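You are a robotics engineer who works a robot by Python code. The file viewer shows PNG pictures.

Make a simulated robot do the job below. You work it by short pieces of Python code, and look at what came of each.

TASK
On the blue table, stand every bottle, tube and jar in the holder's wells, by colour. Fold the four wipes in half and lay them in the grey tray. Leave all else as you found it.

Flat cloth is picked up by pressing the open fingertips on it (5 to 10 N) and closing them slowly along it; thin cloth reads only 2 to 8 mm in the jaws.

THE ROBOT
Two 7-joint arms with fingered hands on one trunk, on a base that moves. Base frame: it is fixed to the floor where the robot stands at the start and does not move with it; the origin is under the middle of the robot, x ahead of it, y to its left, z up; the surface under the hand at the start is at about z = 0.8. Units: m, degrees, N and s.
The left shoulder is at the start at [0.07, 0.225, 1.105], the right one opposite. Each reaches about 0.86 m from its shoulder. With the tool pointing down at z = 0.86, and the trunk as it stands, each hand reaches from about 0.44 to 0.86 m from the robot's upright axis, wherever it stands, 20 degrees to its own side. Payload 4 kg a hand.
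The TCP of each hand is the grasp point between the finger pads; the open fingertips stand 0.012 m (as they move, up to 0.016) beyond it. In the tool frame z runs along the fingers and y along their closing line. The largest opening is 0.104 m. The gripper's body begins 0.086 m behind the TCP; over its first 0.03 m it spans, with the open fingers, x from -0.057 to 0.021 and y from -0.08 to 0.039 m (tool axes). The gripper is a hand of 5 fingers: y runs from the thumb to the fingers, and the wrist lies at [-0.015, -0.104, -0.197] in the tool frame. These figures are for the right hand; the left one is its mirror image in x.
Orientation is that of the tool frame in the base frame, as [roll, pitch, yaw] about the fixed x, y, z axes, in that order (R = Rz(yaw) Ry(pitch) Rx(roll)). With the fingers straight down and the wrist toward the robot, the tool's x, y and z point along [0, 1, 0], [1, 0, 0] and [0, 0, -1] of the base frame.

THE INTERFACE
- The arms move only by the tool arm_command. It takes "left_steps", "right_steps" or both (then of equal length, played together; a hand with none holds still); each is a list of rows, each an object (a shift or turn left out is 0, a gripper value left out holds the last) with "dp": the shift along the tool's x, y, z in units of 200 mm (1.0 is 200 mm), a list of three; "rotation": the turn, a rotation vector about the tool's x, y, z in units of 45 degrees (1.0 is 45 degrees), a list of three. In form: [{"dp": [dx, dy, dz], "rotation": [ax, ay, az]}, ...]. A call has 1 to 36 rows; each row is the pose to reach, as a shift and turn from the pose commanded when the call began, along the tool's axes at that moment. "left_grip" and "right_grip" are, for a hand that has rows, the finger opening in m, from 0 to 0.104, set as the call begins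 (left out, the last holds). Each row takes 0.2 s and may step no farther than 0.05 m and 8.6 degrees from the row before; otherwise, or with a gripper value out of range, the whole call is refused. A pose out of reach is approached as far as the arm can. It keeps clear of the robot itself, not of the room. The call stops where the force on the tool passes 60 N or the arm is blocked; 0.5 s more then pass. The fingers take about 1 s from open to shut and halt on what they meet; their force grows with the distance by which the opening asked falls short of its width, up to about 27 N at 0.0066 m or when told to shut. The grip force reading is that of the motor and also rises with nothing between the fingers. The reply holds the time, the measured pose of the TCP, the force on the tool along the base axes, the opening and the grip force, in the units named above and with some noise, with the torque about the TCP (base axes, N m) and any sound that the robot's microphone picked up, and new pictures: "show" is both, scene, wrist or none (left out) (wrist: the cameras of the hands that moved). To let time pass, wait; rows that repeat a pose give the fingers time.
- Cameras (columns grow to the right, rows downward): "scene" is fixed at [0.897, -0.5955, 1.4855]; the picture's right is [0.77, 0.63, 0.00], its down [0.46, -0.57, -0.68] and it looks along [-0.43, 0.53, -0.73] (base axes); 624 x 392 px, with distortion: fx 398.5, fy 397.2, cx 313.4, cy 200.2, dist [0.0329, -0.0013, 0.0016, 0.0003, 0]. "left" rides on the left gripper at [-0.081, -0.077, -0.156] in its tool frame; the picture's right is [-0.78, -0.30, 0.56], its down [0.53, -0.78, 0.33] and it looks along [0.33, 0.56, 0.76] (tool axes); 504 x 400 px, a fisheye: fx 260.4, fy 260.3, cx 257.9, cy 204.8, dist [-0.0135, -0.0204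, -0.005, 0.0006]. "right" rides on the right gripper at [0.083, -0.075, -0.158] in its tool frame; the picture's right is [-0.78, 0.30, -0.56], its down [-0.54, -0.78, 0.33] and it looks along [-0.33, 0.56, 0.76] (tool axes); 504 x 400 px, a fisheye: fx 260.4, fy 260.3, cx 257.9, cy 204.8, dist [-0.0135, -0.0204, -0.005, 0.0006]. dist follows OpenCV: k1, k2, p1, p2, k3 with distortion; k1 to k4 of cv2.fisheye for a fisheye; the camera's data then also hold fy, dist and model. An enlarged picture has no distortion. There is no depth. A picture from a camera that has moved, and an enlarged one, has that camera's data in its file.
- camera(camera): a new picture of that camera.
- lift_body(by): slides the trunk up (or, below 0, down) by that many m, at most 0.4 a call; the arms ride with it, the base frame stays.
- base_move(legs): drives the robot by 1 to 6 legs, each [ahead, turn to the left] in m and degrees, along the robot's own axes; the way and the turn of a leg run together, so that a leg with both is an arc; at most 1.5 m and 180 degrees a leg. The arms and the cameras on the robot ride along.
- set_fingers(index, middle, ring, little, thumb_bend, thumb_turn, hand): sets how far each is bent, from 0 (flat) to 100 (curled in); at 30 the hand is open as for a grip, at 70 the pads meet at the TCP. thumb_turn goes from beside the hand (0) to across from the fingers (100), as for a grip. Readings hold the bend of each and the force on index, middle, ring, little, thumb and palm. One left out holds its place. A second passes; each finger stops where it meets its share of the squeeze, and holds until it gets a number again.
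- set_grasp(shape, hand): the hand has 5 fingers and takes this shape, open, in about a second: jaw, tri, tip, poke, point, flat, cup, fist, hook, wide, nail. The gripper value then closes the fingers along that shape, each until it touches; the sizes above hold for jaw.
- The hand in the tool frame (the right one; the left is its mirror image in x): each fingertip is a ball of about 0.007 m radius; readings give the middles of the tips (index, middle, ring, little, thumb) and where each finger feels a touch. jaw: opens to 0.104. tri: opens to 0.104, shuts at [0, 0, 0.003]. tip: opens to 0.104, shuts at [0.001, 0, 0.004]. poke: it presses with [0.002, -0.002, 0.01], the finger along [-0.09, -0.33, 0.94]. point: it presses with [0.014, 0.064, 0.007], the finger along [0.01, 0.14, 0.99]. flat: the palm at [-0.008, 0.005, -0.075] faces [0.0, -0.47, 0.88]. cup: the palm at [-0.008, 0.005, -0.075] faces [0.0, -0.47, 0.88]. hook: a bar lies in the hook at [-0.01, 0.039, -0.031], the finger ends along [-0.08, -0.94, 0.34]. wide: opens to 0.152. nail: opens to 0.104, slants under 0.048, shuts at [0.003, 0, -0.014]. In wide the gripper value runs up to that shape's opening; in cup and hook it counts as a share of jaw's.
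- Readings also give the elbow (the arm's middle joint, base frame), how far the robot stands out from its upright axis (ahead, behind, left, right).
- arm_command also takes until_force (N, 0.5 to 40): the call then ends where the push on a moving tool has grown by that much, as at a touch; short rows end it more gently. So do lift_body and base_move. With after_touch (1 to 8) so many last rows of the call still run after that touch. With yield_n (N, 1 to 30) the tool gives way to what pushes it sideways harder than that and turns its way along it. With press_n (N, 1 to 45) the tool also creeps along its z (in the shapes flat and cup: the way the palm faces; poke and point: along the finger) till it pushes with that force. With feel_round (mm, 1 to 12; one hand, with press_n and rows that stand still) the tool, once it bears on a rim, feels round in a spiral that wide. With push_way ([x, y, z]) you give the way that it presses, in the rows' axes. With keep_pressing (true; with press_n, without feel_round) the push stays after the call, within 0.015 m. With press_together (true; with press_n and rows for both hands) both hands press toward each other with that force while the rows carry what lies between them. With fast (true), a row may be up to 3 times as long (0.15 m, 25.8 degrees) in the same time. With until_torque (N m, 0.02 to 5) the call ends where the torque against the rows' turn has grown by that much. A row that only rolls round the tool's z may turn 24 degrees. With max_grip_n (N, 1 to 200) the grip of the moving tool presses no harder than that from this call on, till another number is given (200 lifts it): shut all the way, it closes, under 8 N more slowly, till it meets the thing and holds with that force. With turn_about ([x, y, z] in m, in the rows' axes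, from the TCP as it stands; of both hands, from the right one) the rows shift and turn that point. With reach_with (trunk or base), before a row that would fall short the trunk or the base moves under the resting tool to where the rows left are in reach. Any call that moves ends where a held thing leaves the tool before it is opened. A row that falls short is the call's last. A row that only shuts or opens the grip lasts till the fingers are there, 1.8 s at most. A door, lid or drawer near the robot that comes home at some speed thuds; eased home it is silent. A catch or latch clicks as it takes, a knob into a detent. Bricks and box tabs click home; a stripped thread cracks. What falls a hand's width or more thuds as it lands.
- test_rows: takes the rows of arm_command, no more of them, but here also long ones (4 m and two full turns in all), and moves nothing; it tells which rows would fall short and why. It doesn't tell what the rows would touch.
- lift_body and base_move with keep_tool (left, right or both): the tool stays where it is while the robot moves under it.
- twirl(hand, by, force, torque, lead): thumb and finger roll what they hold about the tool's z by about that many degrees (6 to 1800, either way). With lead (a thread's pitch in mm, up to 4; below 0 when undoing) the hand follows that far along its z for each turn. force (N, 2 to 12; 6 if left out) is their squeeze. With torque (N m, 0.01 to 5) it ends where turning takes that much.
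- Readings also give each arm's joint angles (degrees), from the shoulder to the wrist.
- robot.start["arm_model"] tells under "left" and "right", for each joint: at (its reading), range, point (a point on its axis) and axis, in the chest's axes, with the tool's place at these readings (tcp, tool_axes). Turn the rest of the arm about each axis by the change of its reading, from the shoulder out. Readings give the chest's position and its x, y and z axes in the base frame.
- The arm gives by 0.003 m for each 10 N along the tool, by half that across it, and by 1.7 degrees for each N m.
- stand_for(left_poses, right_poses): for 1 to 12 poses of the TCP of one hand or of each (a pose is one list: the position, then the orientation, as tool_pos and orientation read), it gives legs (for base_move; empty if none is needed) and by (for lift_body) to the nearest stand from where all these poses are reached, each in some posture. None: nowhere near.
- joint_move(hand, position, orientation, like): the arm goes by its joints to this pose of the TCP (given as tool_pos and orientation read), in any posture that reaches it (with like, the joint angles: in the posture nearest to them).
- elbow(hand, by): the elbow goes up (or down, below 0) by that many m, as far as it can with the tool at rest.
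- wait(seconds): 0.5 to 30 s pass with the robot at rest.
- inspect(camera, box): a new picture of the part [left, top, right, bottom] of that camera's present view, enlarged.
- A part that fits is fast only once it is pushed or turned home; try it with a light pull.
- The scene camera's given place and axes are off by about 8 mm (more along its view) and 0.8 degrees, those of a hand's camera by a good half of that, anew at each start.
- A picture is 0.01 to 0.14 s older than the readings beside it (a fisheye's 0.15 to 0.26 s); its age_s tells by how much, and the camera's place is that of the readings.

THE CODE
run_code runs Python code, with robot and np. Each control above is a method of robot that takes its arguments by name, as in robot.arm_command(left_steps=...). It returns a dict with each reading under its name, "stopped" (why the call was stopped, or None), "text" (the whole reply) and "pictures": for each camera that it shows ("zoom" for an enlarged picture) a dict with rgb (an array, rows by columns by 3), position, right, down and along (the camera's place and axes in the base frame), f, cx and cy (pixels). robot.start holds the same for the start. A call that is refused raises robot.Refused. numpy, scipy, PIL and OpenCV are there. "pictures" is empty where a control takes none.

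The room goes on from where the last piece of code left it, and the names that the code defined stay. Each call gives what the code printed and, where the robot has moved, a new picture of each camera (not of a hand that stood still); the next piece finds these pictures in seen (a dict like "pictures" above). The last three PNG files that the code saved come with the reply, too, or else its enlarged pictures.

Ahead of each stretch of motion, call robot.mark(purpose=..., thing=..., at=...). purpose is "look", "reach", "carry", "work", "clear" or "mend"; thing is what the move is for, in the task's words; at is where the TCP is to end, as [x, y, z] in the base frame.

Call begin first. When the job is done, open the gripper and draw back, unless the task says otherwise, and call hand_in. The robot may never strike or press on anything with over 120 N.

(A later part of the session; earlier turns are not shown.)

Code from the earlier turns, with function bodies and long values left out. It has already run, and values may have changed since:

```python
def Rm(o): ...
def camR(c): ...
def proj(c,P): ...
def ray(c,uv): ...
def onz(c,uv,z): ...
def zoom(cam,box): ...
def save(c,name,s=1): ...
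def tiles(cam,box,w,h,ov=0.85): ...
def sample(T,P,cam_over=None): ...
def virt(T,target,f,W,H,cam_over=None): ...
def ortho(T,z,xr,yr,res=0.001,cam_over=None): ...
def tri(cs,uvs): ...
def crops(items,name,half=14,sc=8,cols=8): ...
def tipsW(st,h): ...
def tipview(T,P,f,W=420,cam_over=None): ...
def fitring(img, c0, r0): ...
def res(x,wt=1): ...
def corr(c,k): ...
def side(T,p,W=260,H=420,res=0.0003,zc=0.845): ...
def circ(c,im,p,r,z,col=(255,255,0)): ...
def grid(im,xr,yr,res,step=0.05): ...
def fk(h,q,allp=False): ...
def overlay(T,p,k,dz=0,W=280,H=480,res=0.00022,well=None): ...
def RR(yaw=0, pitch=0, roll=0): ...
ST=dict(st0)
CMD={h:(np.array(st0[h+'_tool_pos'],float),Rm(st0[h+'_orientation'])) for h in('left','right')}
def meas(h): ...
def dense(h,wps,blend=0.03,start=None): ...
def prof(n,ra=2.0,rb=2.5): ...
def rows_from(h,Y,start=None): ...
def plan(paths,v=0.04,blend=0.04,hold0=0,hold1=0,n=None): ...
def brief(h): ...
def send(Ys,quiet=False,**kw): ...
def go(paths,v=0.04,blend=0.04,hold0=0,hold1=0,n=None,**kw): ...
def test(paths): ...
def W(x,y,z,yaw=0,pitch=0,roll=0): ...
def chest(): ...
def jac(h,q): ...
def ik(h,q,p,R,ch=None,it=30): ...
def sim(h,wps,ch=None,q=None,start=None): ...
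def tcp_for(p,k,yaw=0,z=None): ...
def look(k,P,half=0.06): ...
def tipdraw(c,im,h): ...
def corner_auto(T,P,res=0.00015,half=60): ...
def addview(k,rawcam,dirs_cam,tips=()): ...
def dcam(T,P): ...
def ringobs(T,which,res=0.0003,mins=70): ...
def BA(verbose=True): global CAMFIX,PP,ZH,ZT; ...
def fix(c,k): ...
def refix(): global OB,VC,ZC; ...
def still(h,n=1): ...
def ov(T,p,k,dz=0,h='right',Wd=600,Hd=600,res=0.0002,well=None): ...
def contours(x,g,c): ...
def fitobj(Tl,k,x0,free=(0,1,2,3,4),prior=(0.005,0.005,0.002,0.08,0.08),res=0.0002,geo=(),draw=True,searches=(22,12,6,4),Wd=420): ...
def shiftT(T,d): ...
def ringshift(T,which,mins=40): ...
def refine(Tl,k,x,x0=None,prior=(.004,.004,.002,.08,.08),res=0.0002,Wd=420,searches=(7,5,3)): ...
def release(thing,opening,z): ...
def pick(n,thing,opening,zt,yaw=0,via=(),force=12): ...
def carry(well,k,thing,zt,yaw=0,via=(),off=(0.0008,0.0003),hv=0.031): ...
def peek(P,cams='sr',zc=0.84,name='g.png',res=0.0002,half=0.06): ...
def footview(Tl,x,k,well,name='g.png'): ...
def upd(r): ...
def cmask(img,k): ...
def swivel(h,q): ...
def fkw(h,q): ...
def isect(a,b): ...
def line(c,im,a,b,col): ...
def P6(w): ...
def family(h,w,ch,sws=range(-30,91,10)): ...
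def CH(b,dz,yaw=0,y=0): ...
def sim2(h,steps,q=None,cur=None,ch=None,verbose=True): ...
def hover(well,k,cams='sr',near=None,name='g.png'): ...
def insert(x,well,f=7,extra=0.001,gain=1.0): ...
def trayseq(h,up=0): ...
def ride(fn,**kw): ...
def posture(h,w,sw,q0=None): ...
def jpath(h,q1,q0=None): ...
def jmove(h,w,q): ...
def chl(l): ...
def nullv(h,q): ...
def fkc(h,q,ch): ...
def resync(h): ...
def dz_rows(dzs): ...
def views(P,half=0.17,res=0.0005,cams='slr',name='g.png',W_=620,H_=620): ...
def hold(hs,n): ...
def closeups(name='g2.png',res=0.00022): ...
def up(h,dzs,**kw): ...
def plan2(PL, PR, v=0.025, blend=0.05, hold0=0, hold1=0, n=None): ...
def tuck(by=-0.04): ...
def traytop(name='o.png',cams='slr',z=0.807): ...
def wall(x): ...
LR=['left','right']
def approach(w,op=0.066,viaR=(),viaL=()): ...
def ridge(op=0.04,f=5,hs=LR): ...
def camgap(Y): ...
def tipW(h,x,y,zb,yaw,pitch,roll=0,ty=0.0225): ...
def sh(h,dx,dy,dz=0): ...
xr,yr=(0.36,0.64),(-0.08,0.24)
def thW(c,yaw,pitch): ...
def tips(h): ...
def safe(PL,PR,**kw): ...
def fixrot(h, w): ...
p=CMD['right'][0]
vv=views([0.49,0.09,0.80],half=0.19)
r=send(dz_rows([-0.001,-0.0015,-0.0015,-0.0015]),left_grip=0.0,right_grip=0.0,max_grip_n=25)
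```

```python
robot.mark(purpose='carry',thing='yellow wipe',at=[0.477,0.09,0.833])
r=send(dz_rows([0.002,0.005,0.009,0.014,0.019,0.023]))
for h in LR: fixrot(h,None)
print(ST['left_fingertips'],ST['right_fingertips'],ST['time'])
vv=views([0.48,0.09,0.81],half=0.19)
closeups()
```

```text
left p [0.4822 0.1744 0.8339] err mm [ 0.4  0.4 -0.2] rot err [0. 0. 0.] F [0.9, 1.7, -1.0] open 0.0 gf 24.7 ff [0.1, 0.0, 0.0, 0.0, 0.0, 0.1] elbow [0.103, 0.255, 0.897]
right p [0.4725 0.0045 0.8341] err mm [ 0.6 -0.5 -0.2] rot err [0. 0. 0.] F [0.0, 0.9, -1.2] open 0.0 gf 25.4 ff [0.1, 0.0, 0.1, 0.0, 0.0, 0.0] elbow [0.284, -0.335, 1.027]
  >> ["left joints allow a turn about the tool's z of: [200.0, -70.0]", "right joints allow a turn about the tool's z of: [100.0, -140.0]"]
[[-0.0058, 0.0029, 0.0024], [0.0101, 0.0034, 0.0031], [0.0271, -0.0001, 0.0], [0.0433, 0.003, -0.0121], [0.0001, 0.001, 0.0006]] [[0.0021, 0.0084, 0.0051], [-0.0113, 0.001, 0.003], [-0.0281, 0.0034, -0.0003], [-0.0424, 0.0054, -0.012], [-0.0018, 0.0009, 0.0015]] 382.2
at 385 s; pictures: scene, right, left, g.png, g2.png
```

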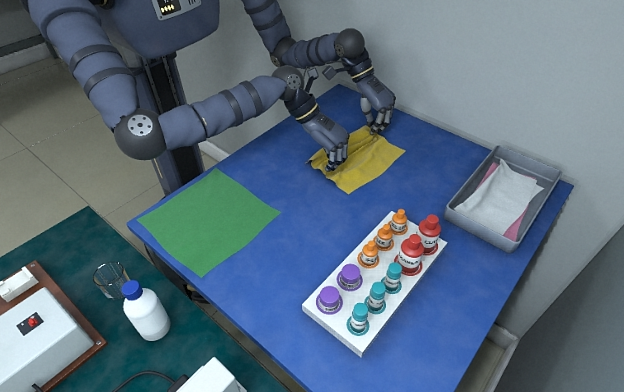

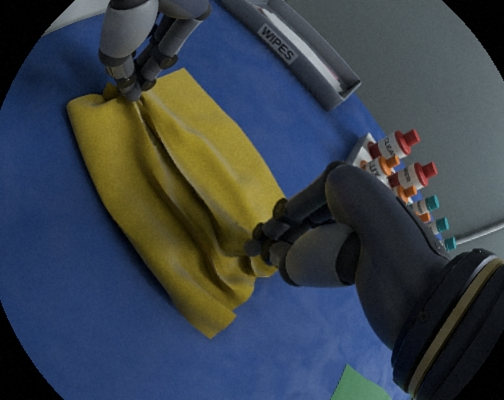

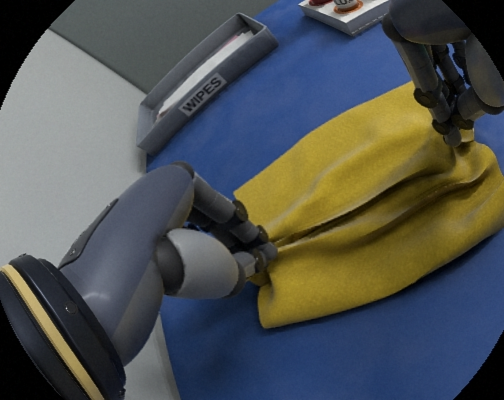

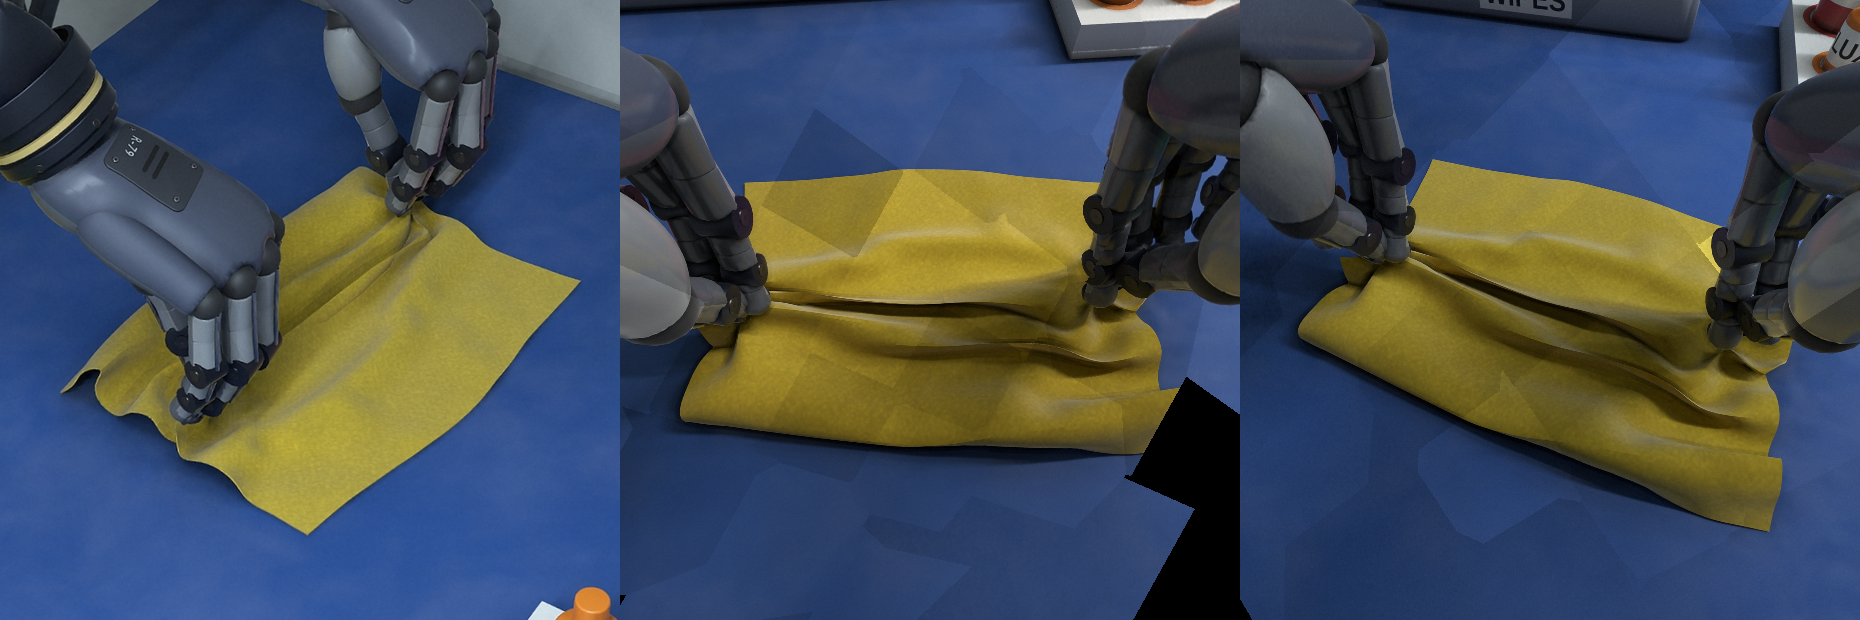

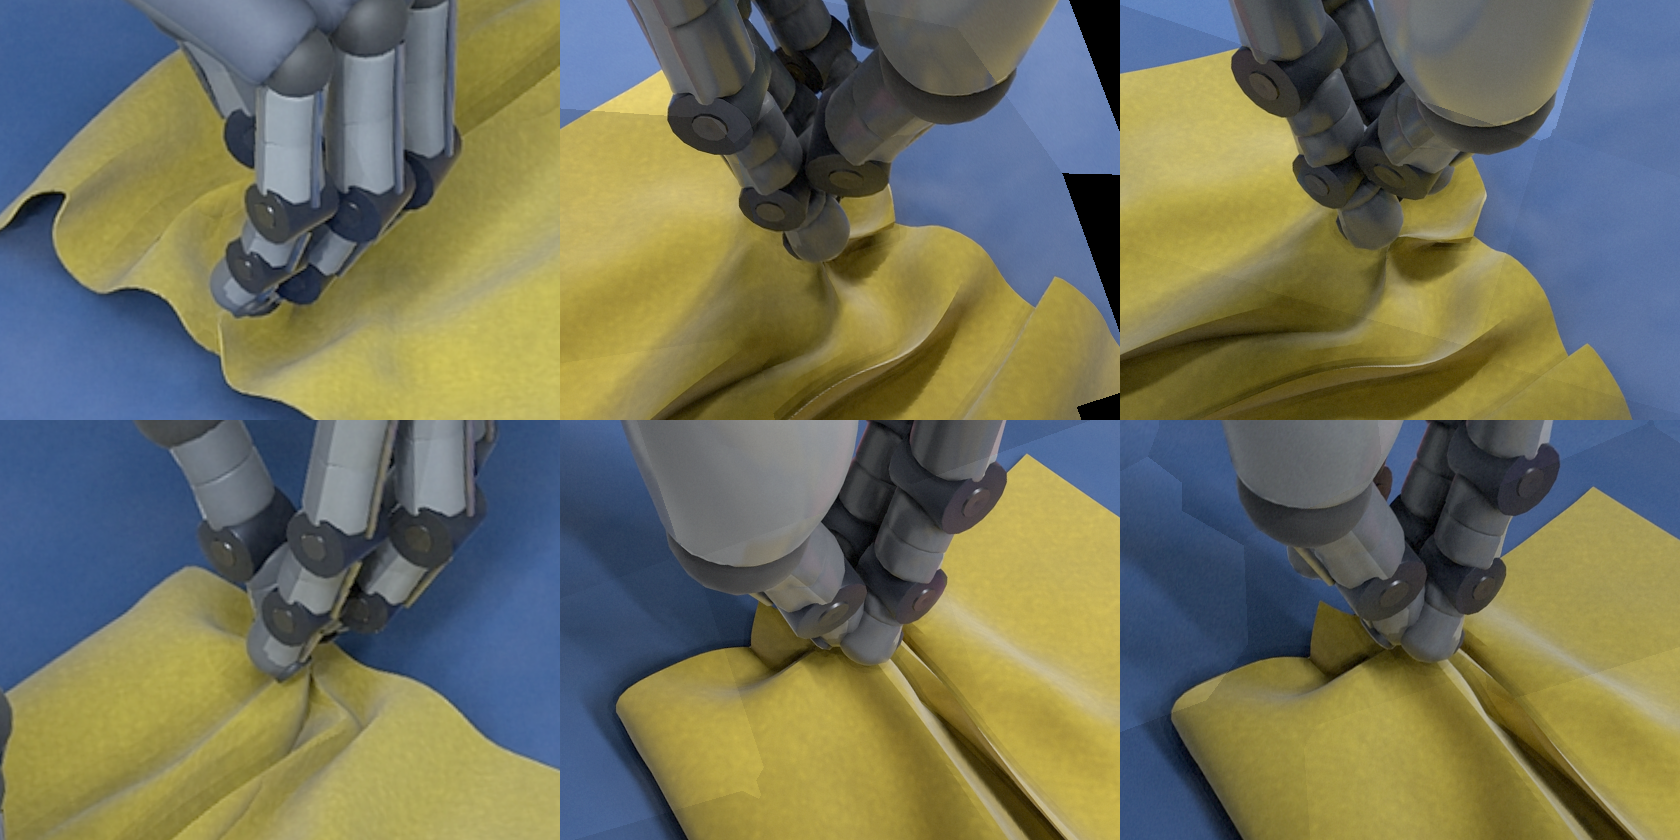

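```python
va=views([0.472,-0.005,0.818],half=0.035,res=0.00012,name='a.png')
vb=views([0.482,0.18,0.818],half=0.035,res=0.00012,name='b.png')
save(np.hstack([grid(ortho(vv[c][0],0.802,xr,yr,0.0005),xr,yr,0.0005) for c in 'slr']),'o.png')
```

```text
at 385 s; pictures: a.png, b.png, o.png
```

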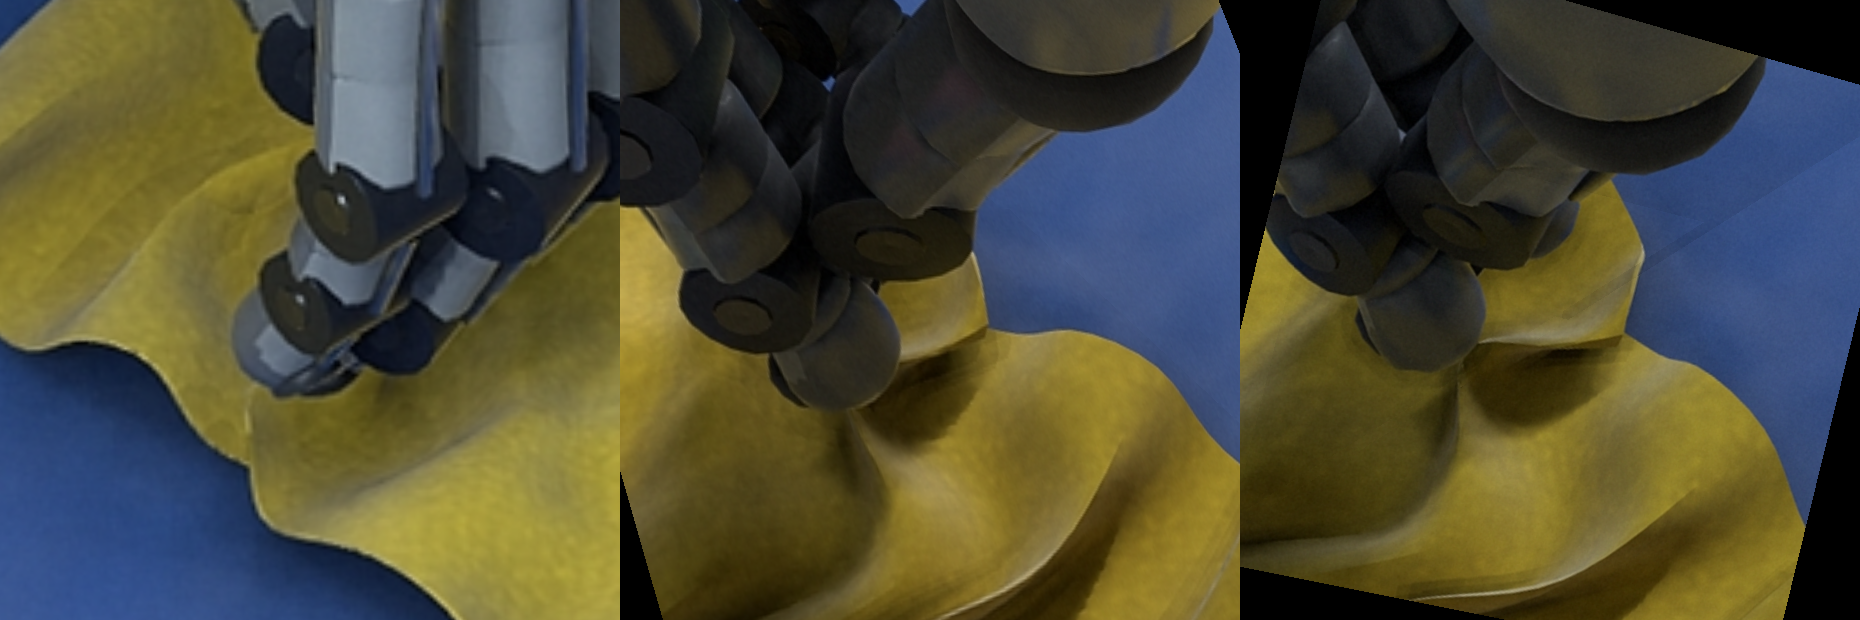

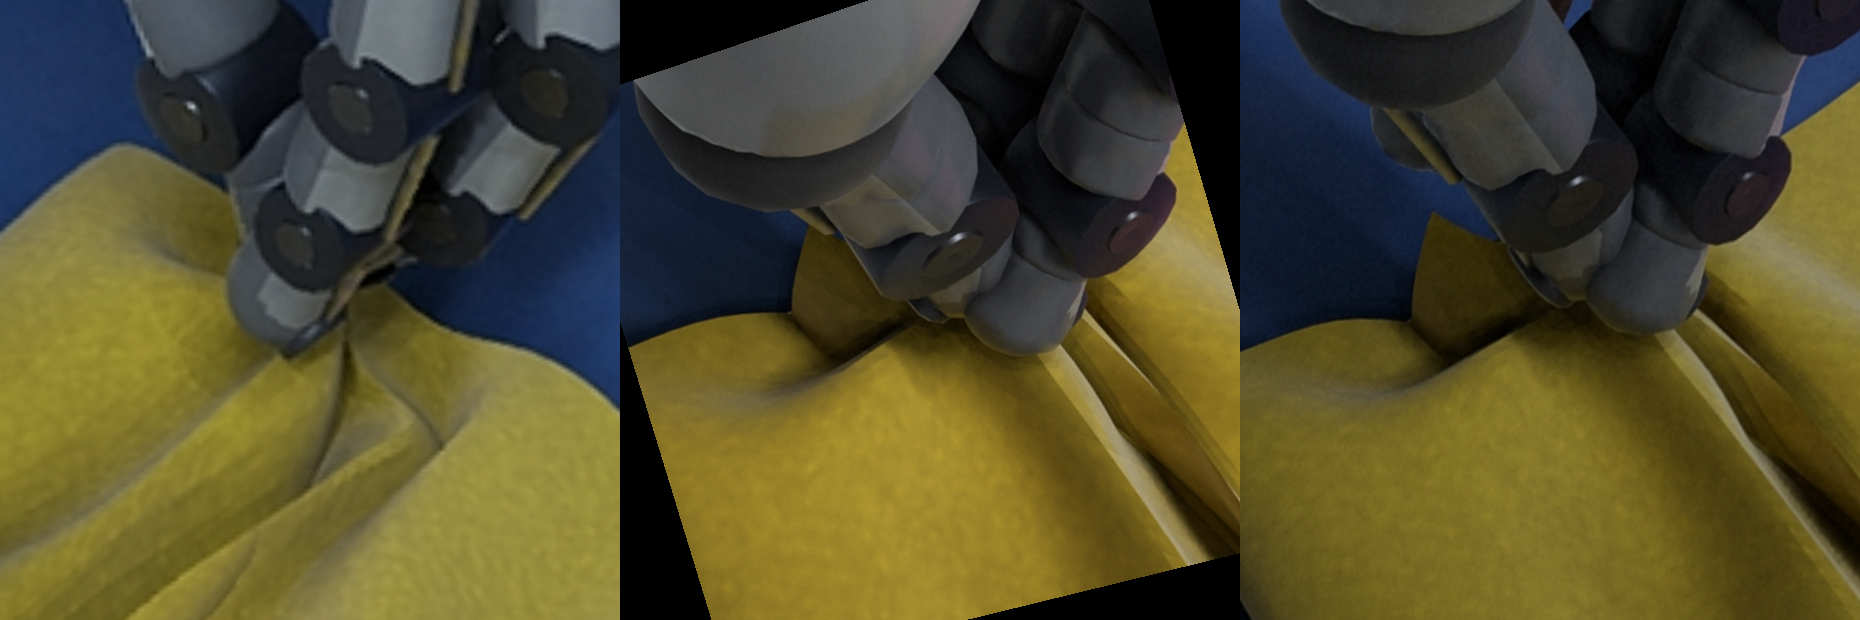

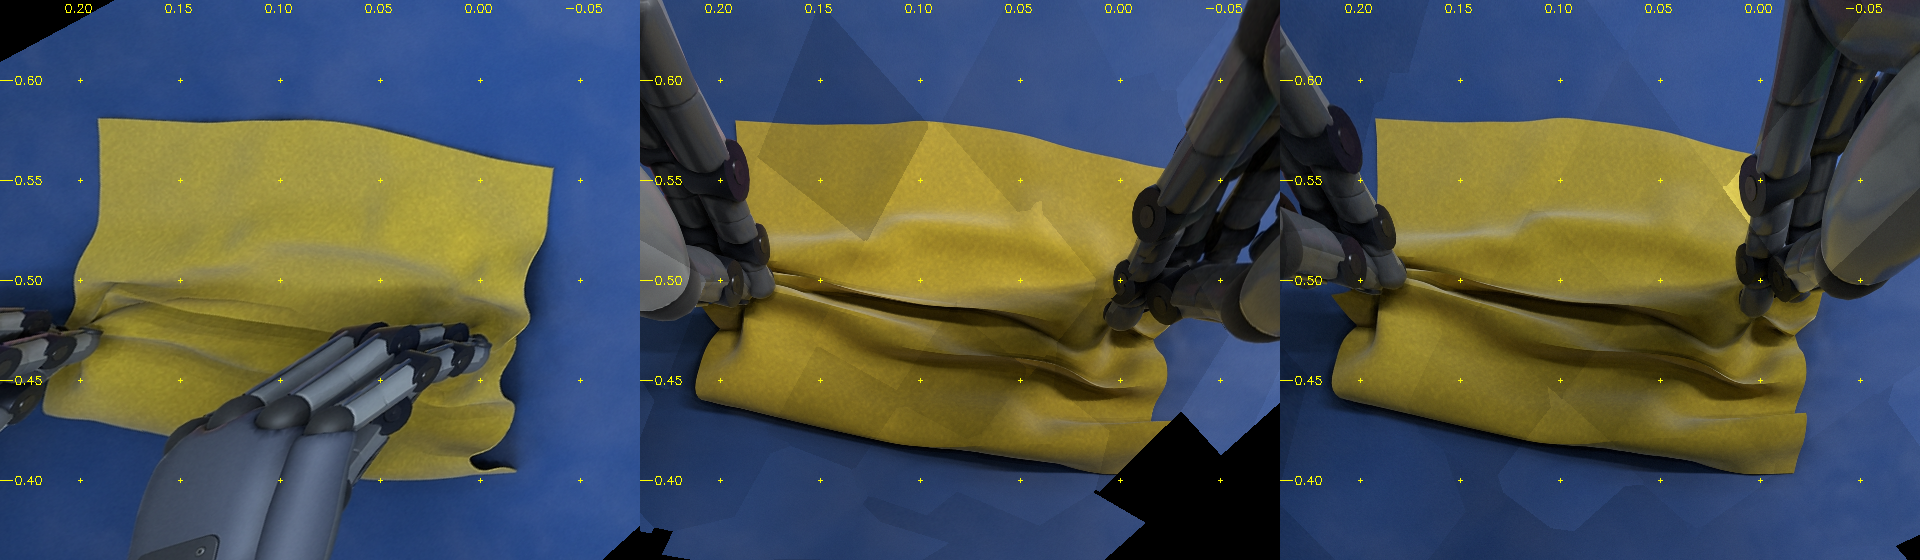

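```python
robot.mark(purpose='carry',thing='yellow wipe',at=[0.52,0.11,0.975])
Y=plan2([W(.484,.175,.90,-2,0),W(.52,.195,.975,1,12)],[W(.478,.005,.90,16.5,0),W(.52,.025,.975,18,14)],v=0.018,blend=0.04); print(len(Y['left']),camgap(Y))
r=send(Y)
for h in LR: fixrot(h,None)
vv=views([0.52,0.11,0.91],half=0.17)
```

```text
11 [0.04  0.04  0.04  0.04  0.041 0.042 0.044 0.046 0.048 0.049 0.049]
left p [0.5201 0.1949 0.9751] err mm [ 0.1 -0.1  0.1] rot err [0.2 0.2 0.1] F [-0.2, 1.3, -0.7] open 0.0 gf 25.1 ff [0.0, 0.0, 0.0, 0.1, 0.0, 0.0] elbow [0.166, 0.263, 0.927]
right p [0.52   0.0243 0.9747] err mm [ 0.  -0.7 -0.3] rot err [ 0.1   0.35 -0.2 ] F [0.5, 0.7, -0.6] open 0.0 gf 24.6 ff [0.1, 0.1, 0.0, 0.1, 0.0, 0.1] elbow [0.312, -0.332, 1.08]
  >> ["left joints allow a turn about the tool's z of: [210.0, -90.0]", "right joints allow a turn about the tool's z of: [60.0, -160.0]"]
at 390 s; pictures: scene, right, left, g.png
```

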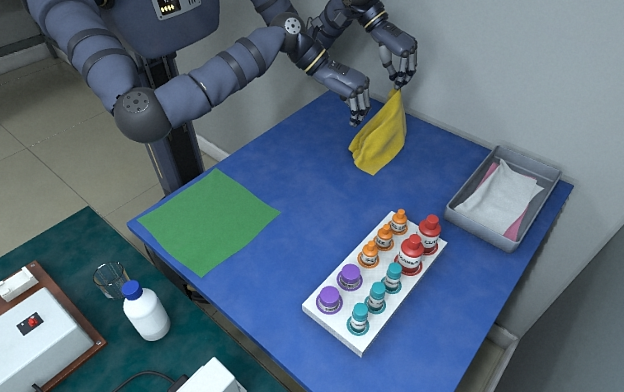

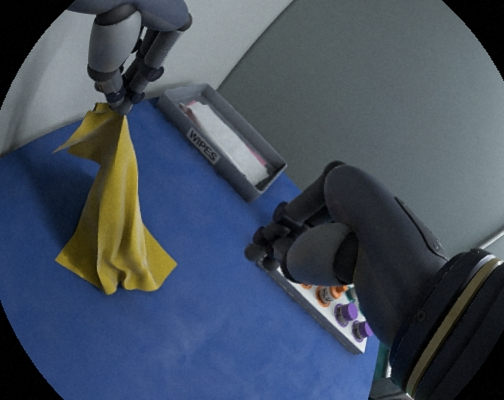

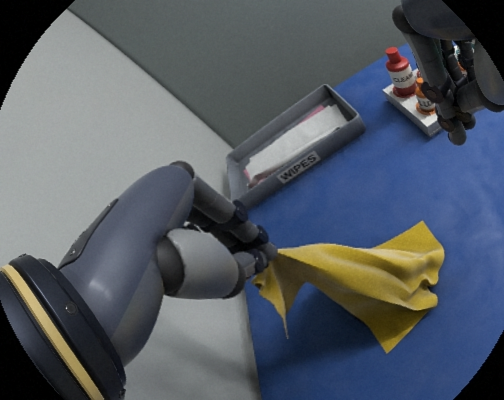

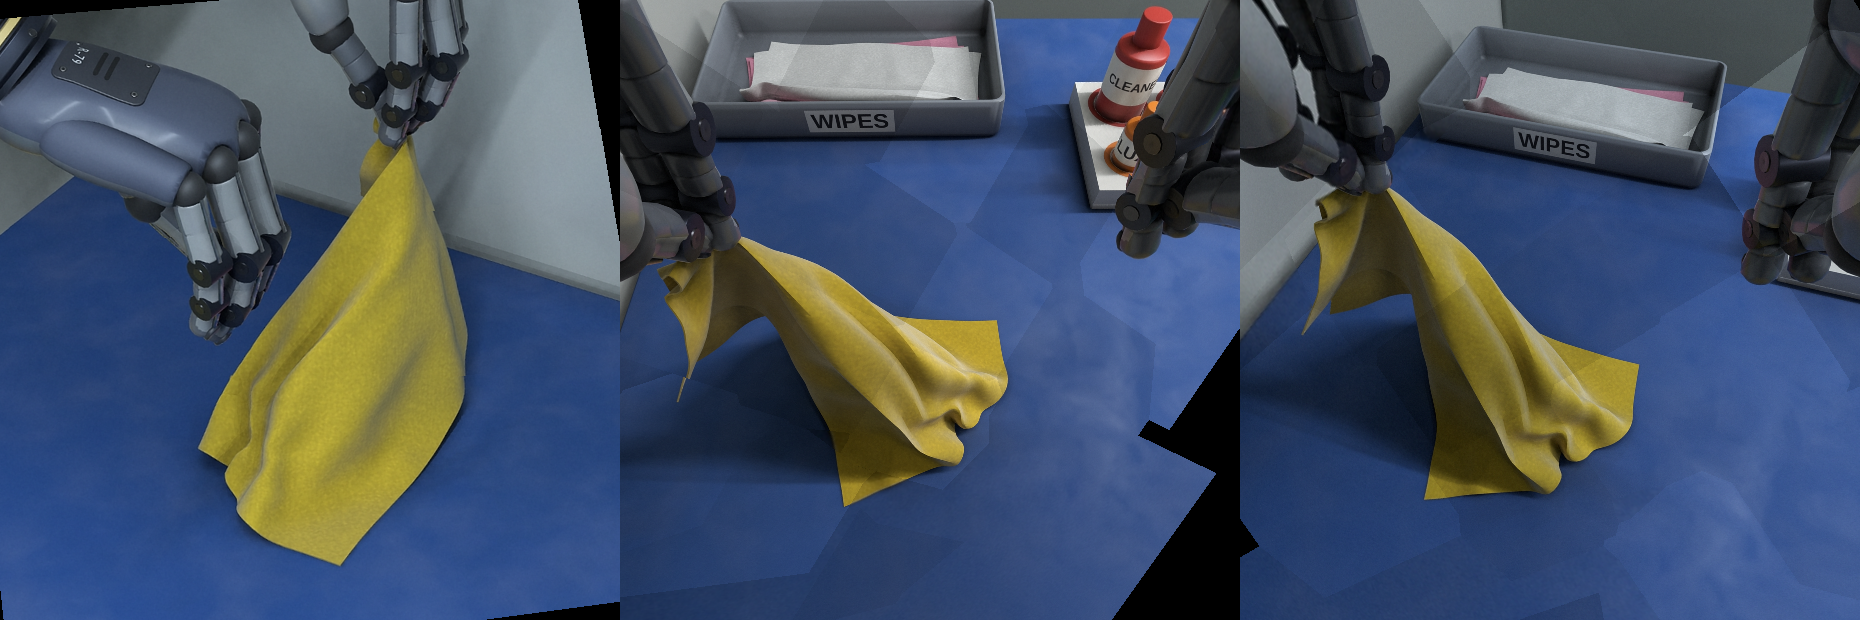

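```python
V={c:vv[c][1] for c in vv}
for n,cs,uv in [('NR','slr',[(199,448),(224,506),(184,499)]),('FR','slr',[(340,565),(377,321),(399,365)]),('NL','lr',[(59,402),(62,335)])]:
    print(n,tri([V[c] for c in cs],uv))
va=views([0.485,0.035,0.81],half=0.09,res=0.00026,name='a.png')
vb=views([0.51,0.22,0.91],half=0.08,res=0.00026,name='b.png')
```

```text
NR (array([0.436 , 0.1695, 0.7551]), [20.8, 7.1, 13.8])
FR (array([0.5652, 0.0573, 0.8001]), [0.6, 0.6, 0.6])
NL (array([0.4831, 0.2378, 0.8875]), [0.1, 0.1])
at 390 s; pictures: a.png, b.png
```

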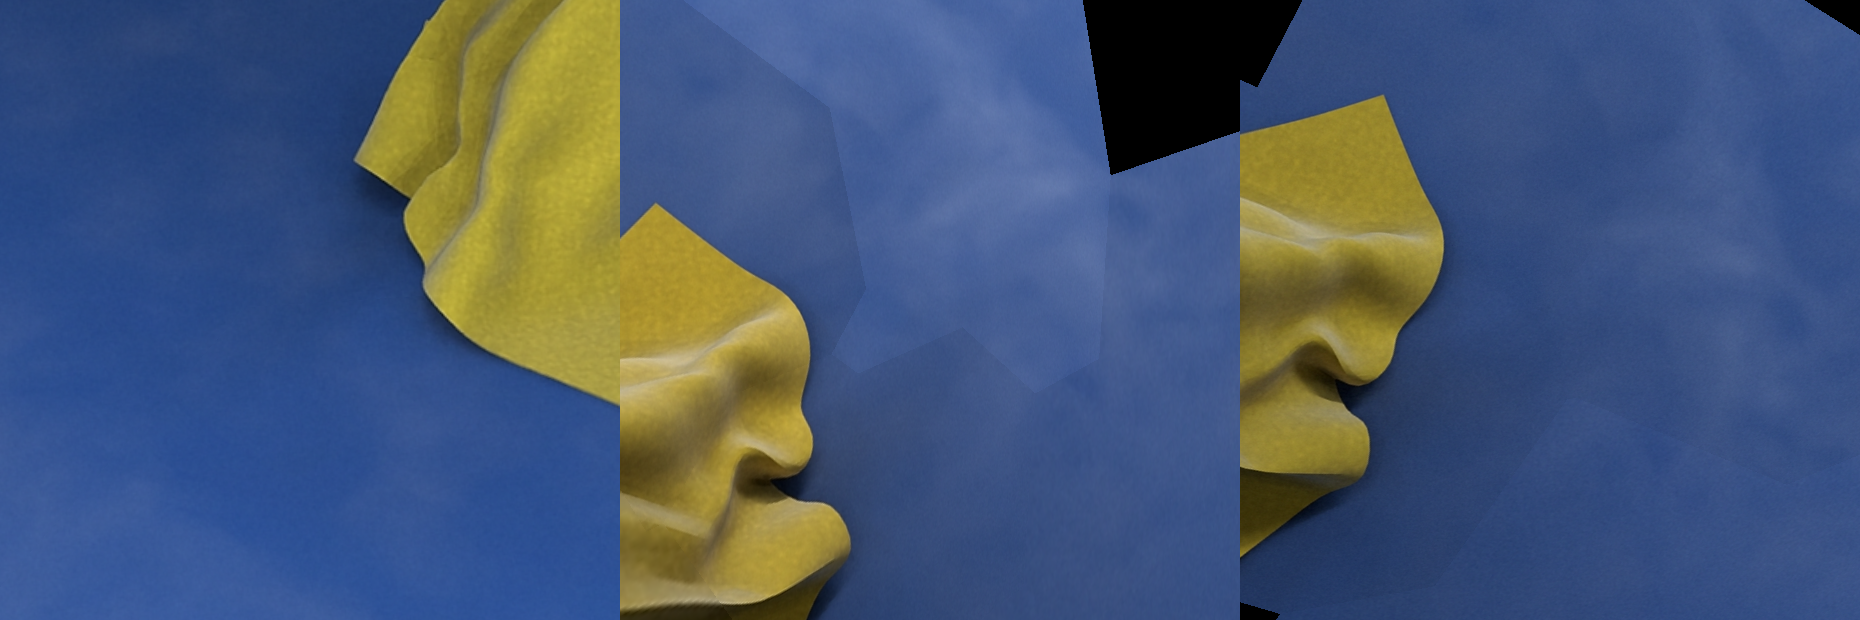

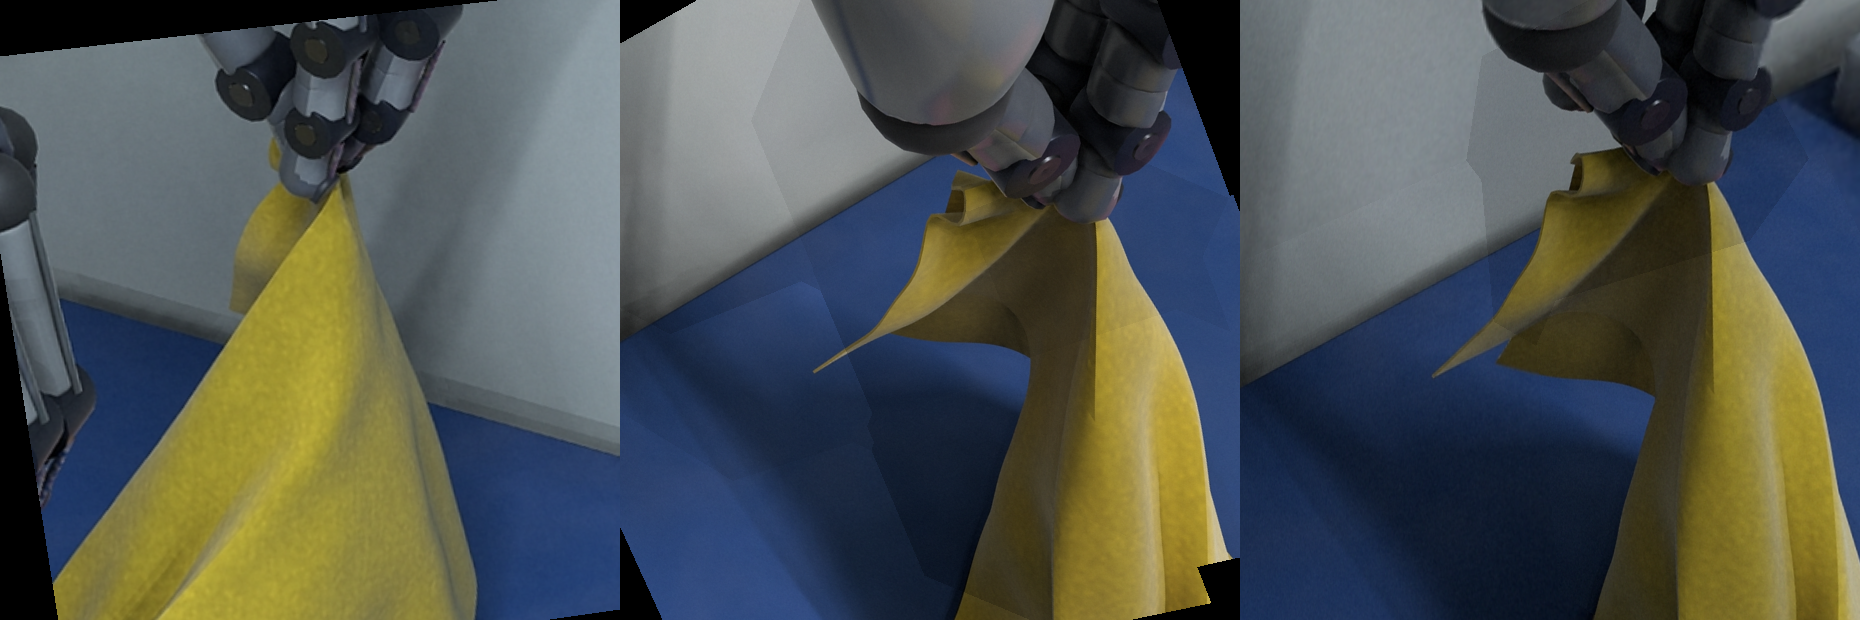

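```python
V={c:vb[c][1] for c in vb}; pl=meas('left')[0]
for n,cs,uv in [('NL','lr',[(194,372),(193,377)]),('NLs','slr',[(230,308),(194,372),(193,377)]),('FL','sr',[(230,308),(258,363)])]:
    P,e=tri([V[c] for c in cs],uv); print(n,P.round(3),e,np.linalg.norm(P-pl).round(3))
d=ray(V['r'],(258,363))[0]
for t in np.arange(0.24,0.36,0.02):
    P=V['r']['position']+t*d; print(t.round(2),P.round(3),np.linalg.norm(P-pl).round(3),proj(V['l'],P)[0].round(),proj(V['s'],P)[0].round())
va=views([0.49,0.085,0.81],half=0.10,res=0.0003,name='a.png')
xr2,yr2=(0.40,0.60),(0.02,0.20)
save(np.hstack([grid(ortho(va[c][0],0.805,xr2,yr2,0.0003),xr2,yr2,0.0003) for c in 'slr']),'o.png')
```

```text
NL [0.481 0.234 0.893] [0.1, 0.1] 0.099
NLs [0.48  0.233 0.895] [0.2, 0.1, 0.3] 0.097
FL [0.489 0.216 0.908] [0.4, 0.4] 0.077
0.24 [0.477 0.199 0.932] 0.061 [258. 393.] [158. 248.]
0.26 [0.485 0.21  0.917] 0.07 [258. 377.] [205. 284.]
0.28 [0.493 0.22  0.902] 0.082 [259. 363.] [250. 320.]
0.3 [0.5   0.231 0.887] 0.097 [259. 352.] [295. 355.]
0.32 [0.508 0.241 0.872] 0.114 [259. 342.] [338. 390.]
0.34 [0.516 0.252 0.857] 0.132 [259. 333.] [381. 423.]
at 390 s; pictures: a.png, o.png
```

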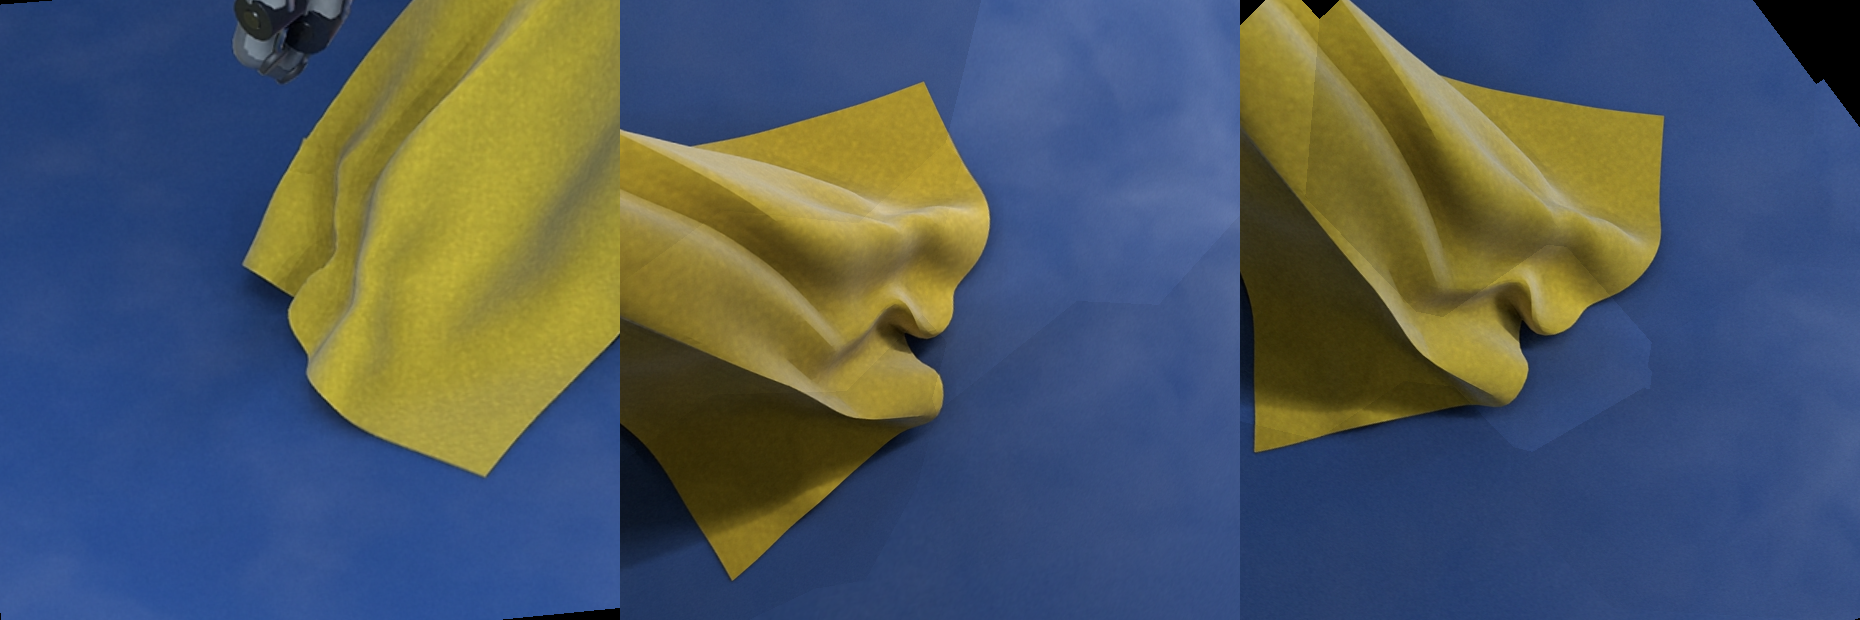

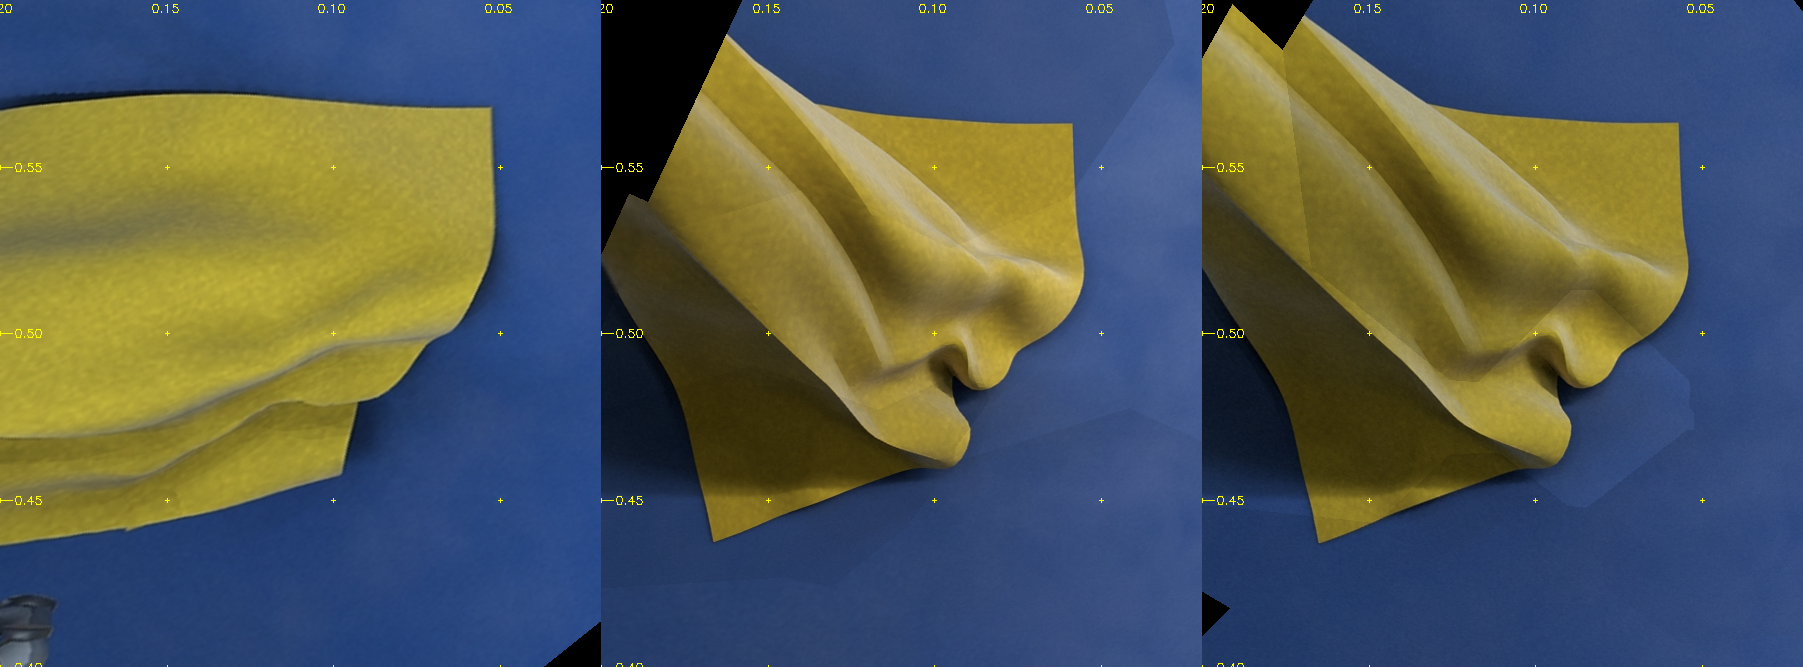

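```python
print(ST['left_joint angles'],swivel('left',ST['left_joint angles']))
SL=[W(.505,.235,.945,2,12),W(.47,.245,.89,2,6),W(.44,.245,.84,2,0)]
SRr=[W(.46,.08,.90,22,5),W(.448,.147,.83,25,0),W(.448,.147,.813,25,0),W(.395,.095,.813,22,0),W(.345,.055,.813,20,0)]
sim2('left',SL); print(); sim2('right',SRr)
def parts(h,w,q=None):
    q=posture(h,w,swivel(h,ST[h+'_joint angles'])); ch=chest(); pts=fk(h,q,True)[2]@ch[1].T+ch[0]
    s=1 if h=='right' else -1
    T=lambda v:w[0]+w[1]@np.array([s*v[0],v[1],v[2]])
    return {'cam':(T([.083,-.075,-.158]),T([.083,-.075,-.158]),0.02),'mount':(T([.083,-.075,-.158]),T([0,-.09,-.19]),0.012),'hand':(T([-.015,-.01,-.06]),T([-.015,-.104,-.197]),0.045),'fore':(pts[5],pts[3],0.045)}
def gap(wl,wr):
    A=parts('left',wl);B=parts('right',wr); o=[]
    for a in A:
        for b in B:
            d=np.linalg.norm(np.linspace(A[a][0],A[a][1],20)[:,None]-np.linspace(B[b][0],B[b][1],20)[None],axis=2).min()-A[a][2]-B[b][2]; o.append((round(d,3),a,b))
    return sorted(o)[:3]
for wl,wr in [(SL[0],SRr[0]),(SL[0],SRr[1]),(SL[0],SRr[2]),(SL[1],SRr[3]),(SL[2],SRr[4])]: print(gap(wl,wr))
```

```text
[25.9, 15.6, -5.3, 115.9, 11.5, -91.2, 11.8] 16.532084452750297
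[0.505 0.235 0.945] q [ 19  19   0 117  15 -86  10] sw 18 e 0.000 elb [0.13 0.28 0.92] wall 0.030 tab 0.067 chest 0.085 lim 26
[0.47  0.245 0.89 ] q [ 11  20   2 117  17 -85   9] sw 20 e 0.000 elb [0.09 0.29 0.9 ] wall 0.026 tab 0.056 chest 0.090 lim 27
[0.44  0.245 0.84 ] q [  6  19   2 116  17 -84   8] sw 22 e 0.000 elb [0.06 0.29 0.9 ] wall 0.027 tab 0.049 chest 0.090 lim 27

[0.46 0.08 0.9 ] q [ 62   5 -79  94  25 -79  63] sw 64 e 0.000 elb [ 0.3  -0.28  1.05] wall 0.297 tab 0.202 chest 0.068 lim 28
[0.448 0.147 0.83 ] q [ 58  -7 -83  74  25 -70  60] sw 62 e 0.000 elb [ 0.29 -0.21  1.03] wall 0.228 tab 0.186 chest 0.044 lim 16
[0.448 0.147 0.813] q [ 57  -7 -84  72  24 -68  60] sw 62 e 0.000 elb [ 0.28 -0.21  1.03] wall 0.228 tab 0.180 chest 0.042 lim 16
[0.395 0.095 0.813] q [ 53   2 -86  92  19 -78  69] sw 61 e 0.000 elb [ 0.28 -0.27  1.01] wall 0.245 tab 0.159 chest 0.048 lim 19
[0.345 0.055 0.813] q [ 50   9 -89 106  15 -86  75] sw 60 e 0.000 elb [ 0.26 -0.3   0.99] wall 0.292 tab 0.145 chest 0.063 lim 28
[(np.float64(0.029), 'cam', 'cam'), (np.float64(0.037), 'cam', 'mount'), (np.float64(0.037), 'mount', 'cam')]
[(np.float64(0.027), 'cam', 'fore'), (np.float64(0.027), 'cam', 'hand'), (np.float64(0.035), 'mount', 'fore')]
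[(np.float64(0.038), 'cam', 'fore'), (np.float64(0.038), 'cam', 'hand'), (np.float64(0.046), 'mount', 'fore')]
[(np.float64(0.065), 'fore', 'cam'), (np.float64(0.072), 'cam', 'cam'), (np.float64(0.072), 'cam', 'hand')]
[(np.float64(0.088), 'fore', 'cam'), (np.float64(0.095), 'cam', 'cam'), (np.float64(0.096), 'fore', 'mount')]
at 390 s; pictures: none, as the robot has not moved
```

```python
robot.mark(purpose='mend',thing='yellow wipe',at=[0.45,0.147,0.813])
tuck(-0.02); fixrot('left',None)
Y=plan2([W(.508,.232,.952,2,12),W(.505,.235,.948,2,12),W(.505,.235,.948,2,12)],[W(.455,.06,.90,21,5),W(.44,.125,.85,24,0),W(.447,.145,.828,25,0)],v=0.028,blend=0.04); print(len(Y['left']))
r=send(Y)
for h in LR: fixrot(h,None)
va=views([0.47,0.12,0.81],half=0.13,res=0.0004,name='a.png')
xr2,yr2=(0.38,0.60),(0.02,0.22)
save(np.hstack([grid(ortho(va[c][0],0.802,xr2,yr2,0.00035),xr2,yr2,0.00035) for c in 'slr']),'o.png')
```

```text
left p [0.5198 0.1952 0.9746] err mm [-0.3  0.3 -0.5] rot err [-0.1 -0.  -0. ] F [0.1, 0.8, -1.1] open 0.0 gf 25.1 ff [0.1, 0.0, 0.0, 0.0, 0.1, 0.1] elbow [0.166, 0.232, 0.92]
None [25.5, 9.9, -1.3, 115.9, 7.9, -92.1, 5.8] sw 9.6 [0.62, 0.27, 0.34, 0.34] 391.1
[]
11
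left p [0.5053 0.2342 0.948 ] err mm [ 0.3 -0.8  0. ] rot err [-0.2  -0.01 -0.4 ] F [1.1, 2.0, -1.3] open 0.0 gf 24.8 ff [0.0, 0.0, 0.0, 0.0, 0.1, 0.0] elbow [0.132, 0.267, 0.911]
right p [0.4474 0.1453 0.8278] err mm [ 0.4  0.3 -0.2] rot err [-0.14 -0.17 -0.2 ] F [0.1, 0.5, 0.9] open 0.0 gf 25.0 ff [0.1, 0.1, 0.1, 0.0, 0.1, 0.1] elbow [0.2941, -0.215, 1.043]
  >> ["left joints allow a turn about the tool's z of: [210.0, -50.0]", "right joints allow a turn about the tool's z of: [30.0, -90.0]"]
at 396 s; pictures: scene, right, left, a.png, o.png
```

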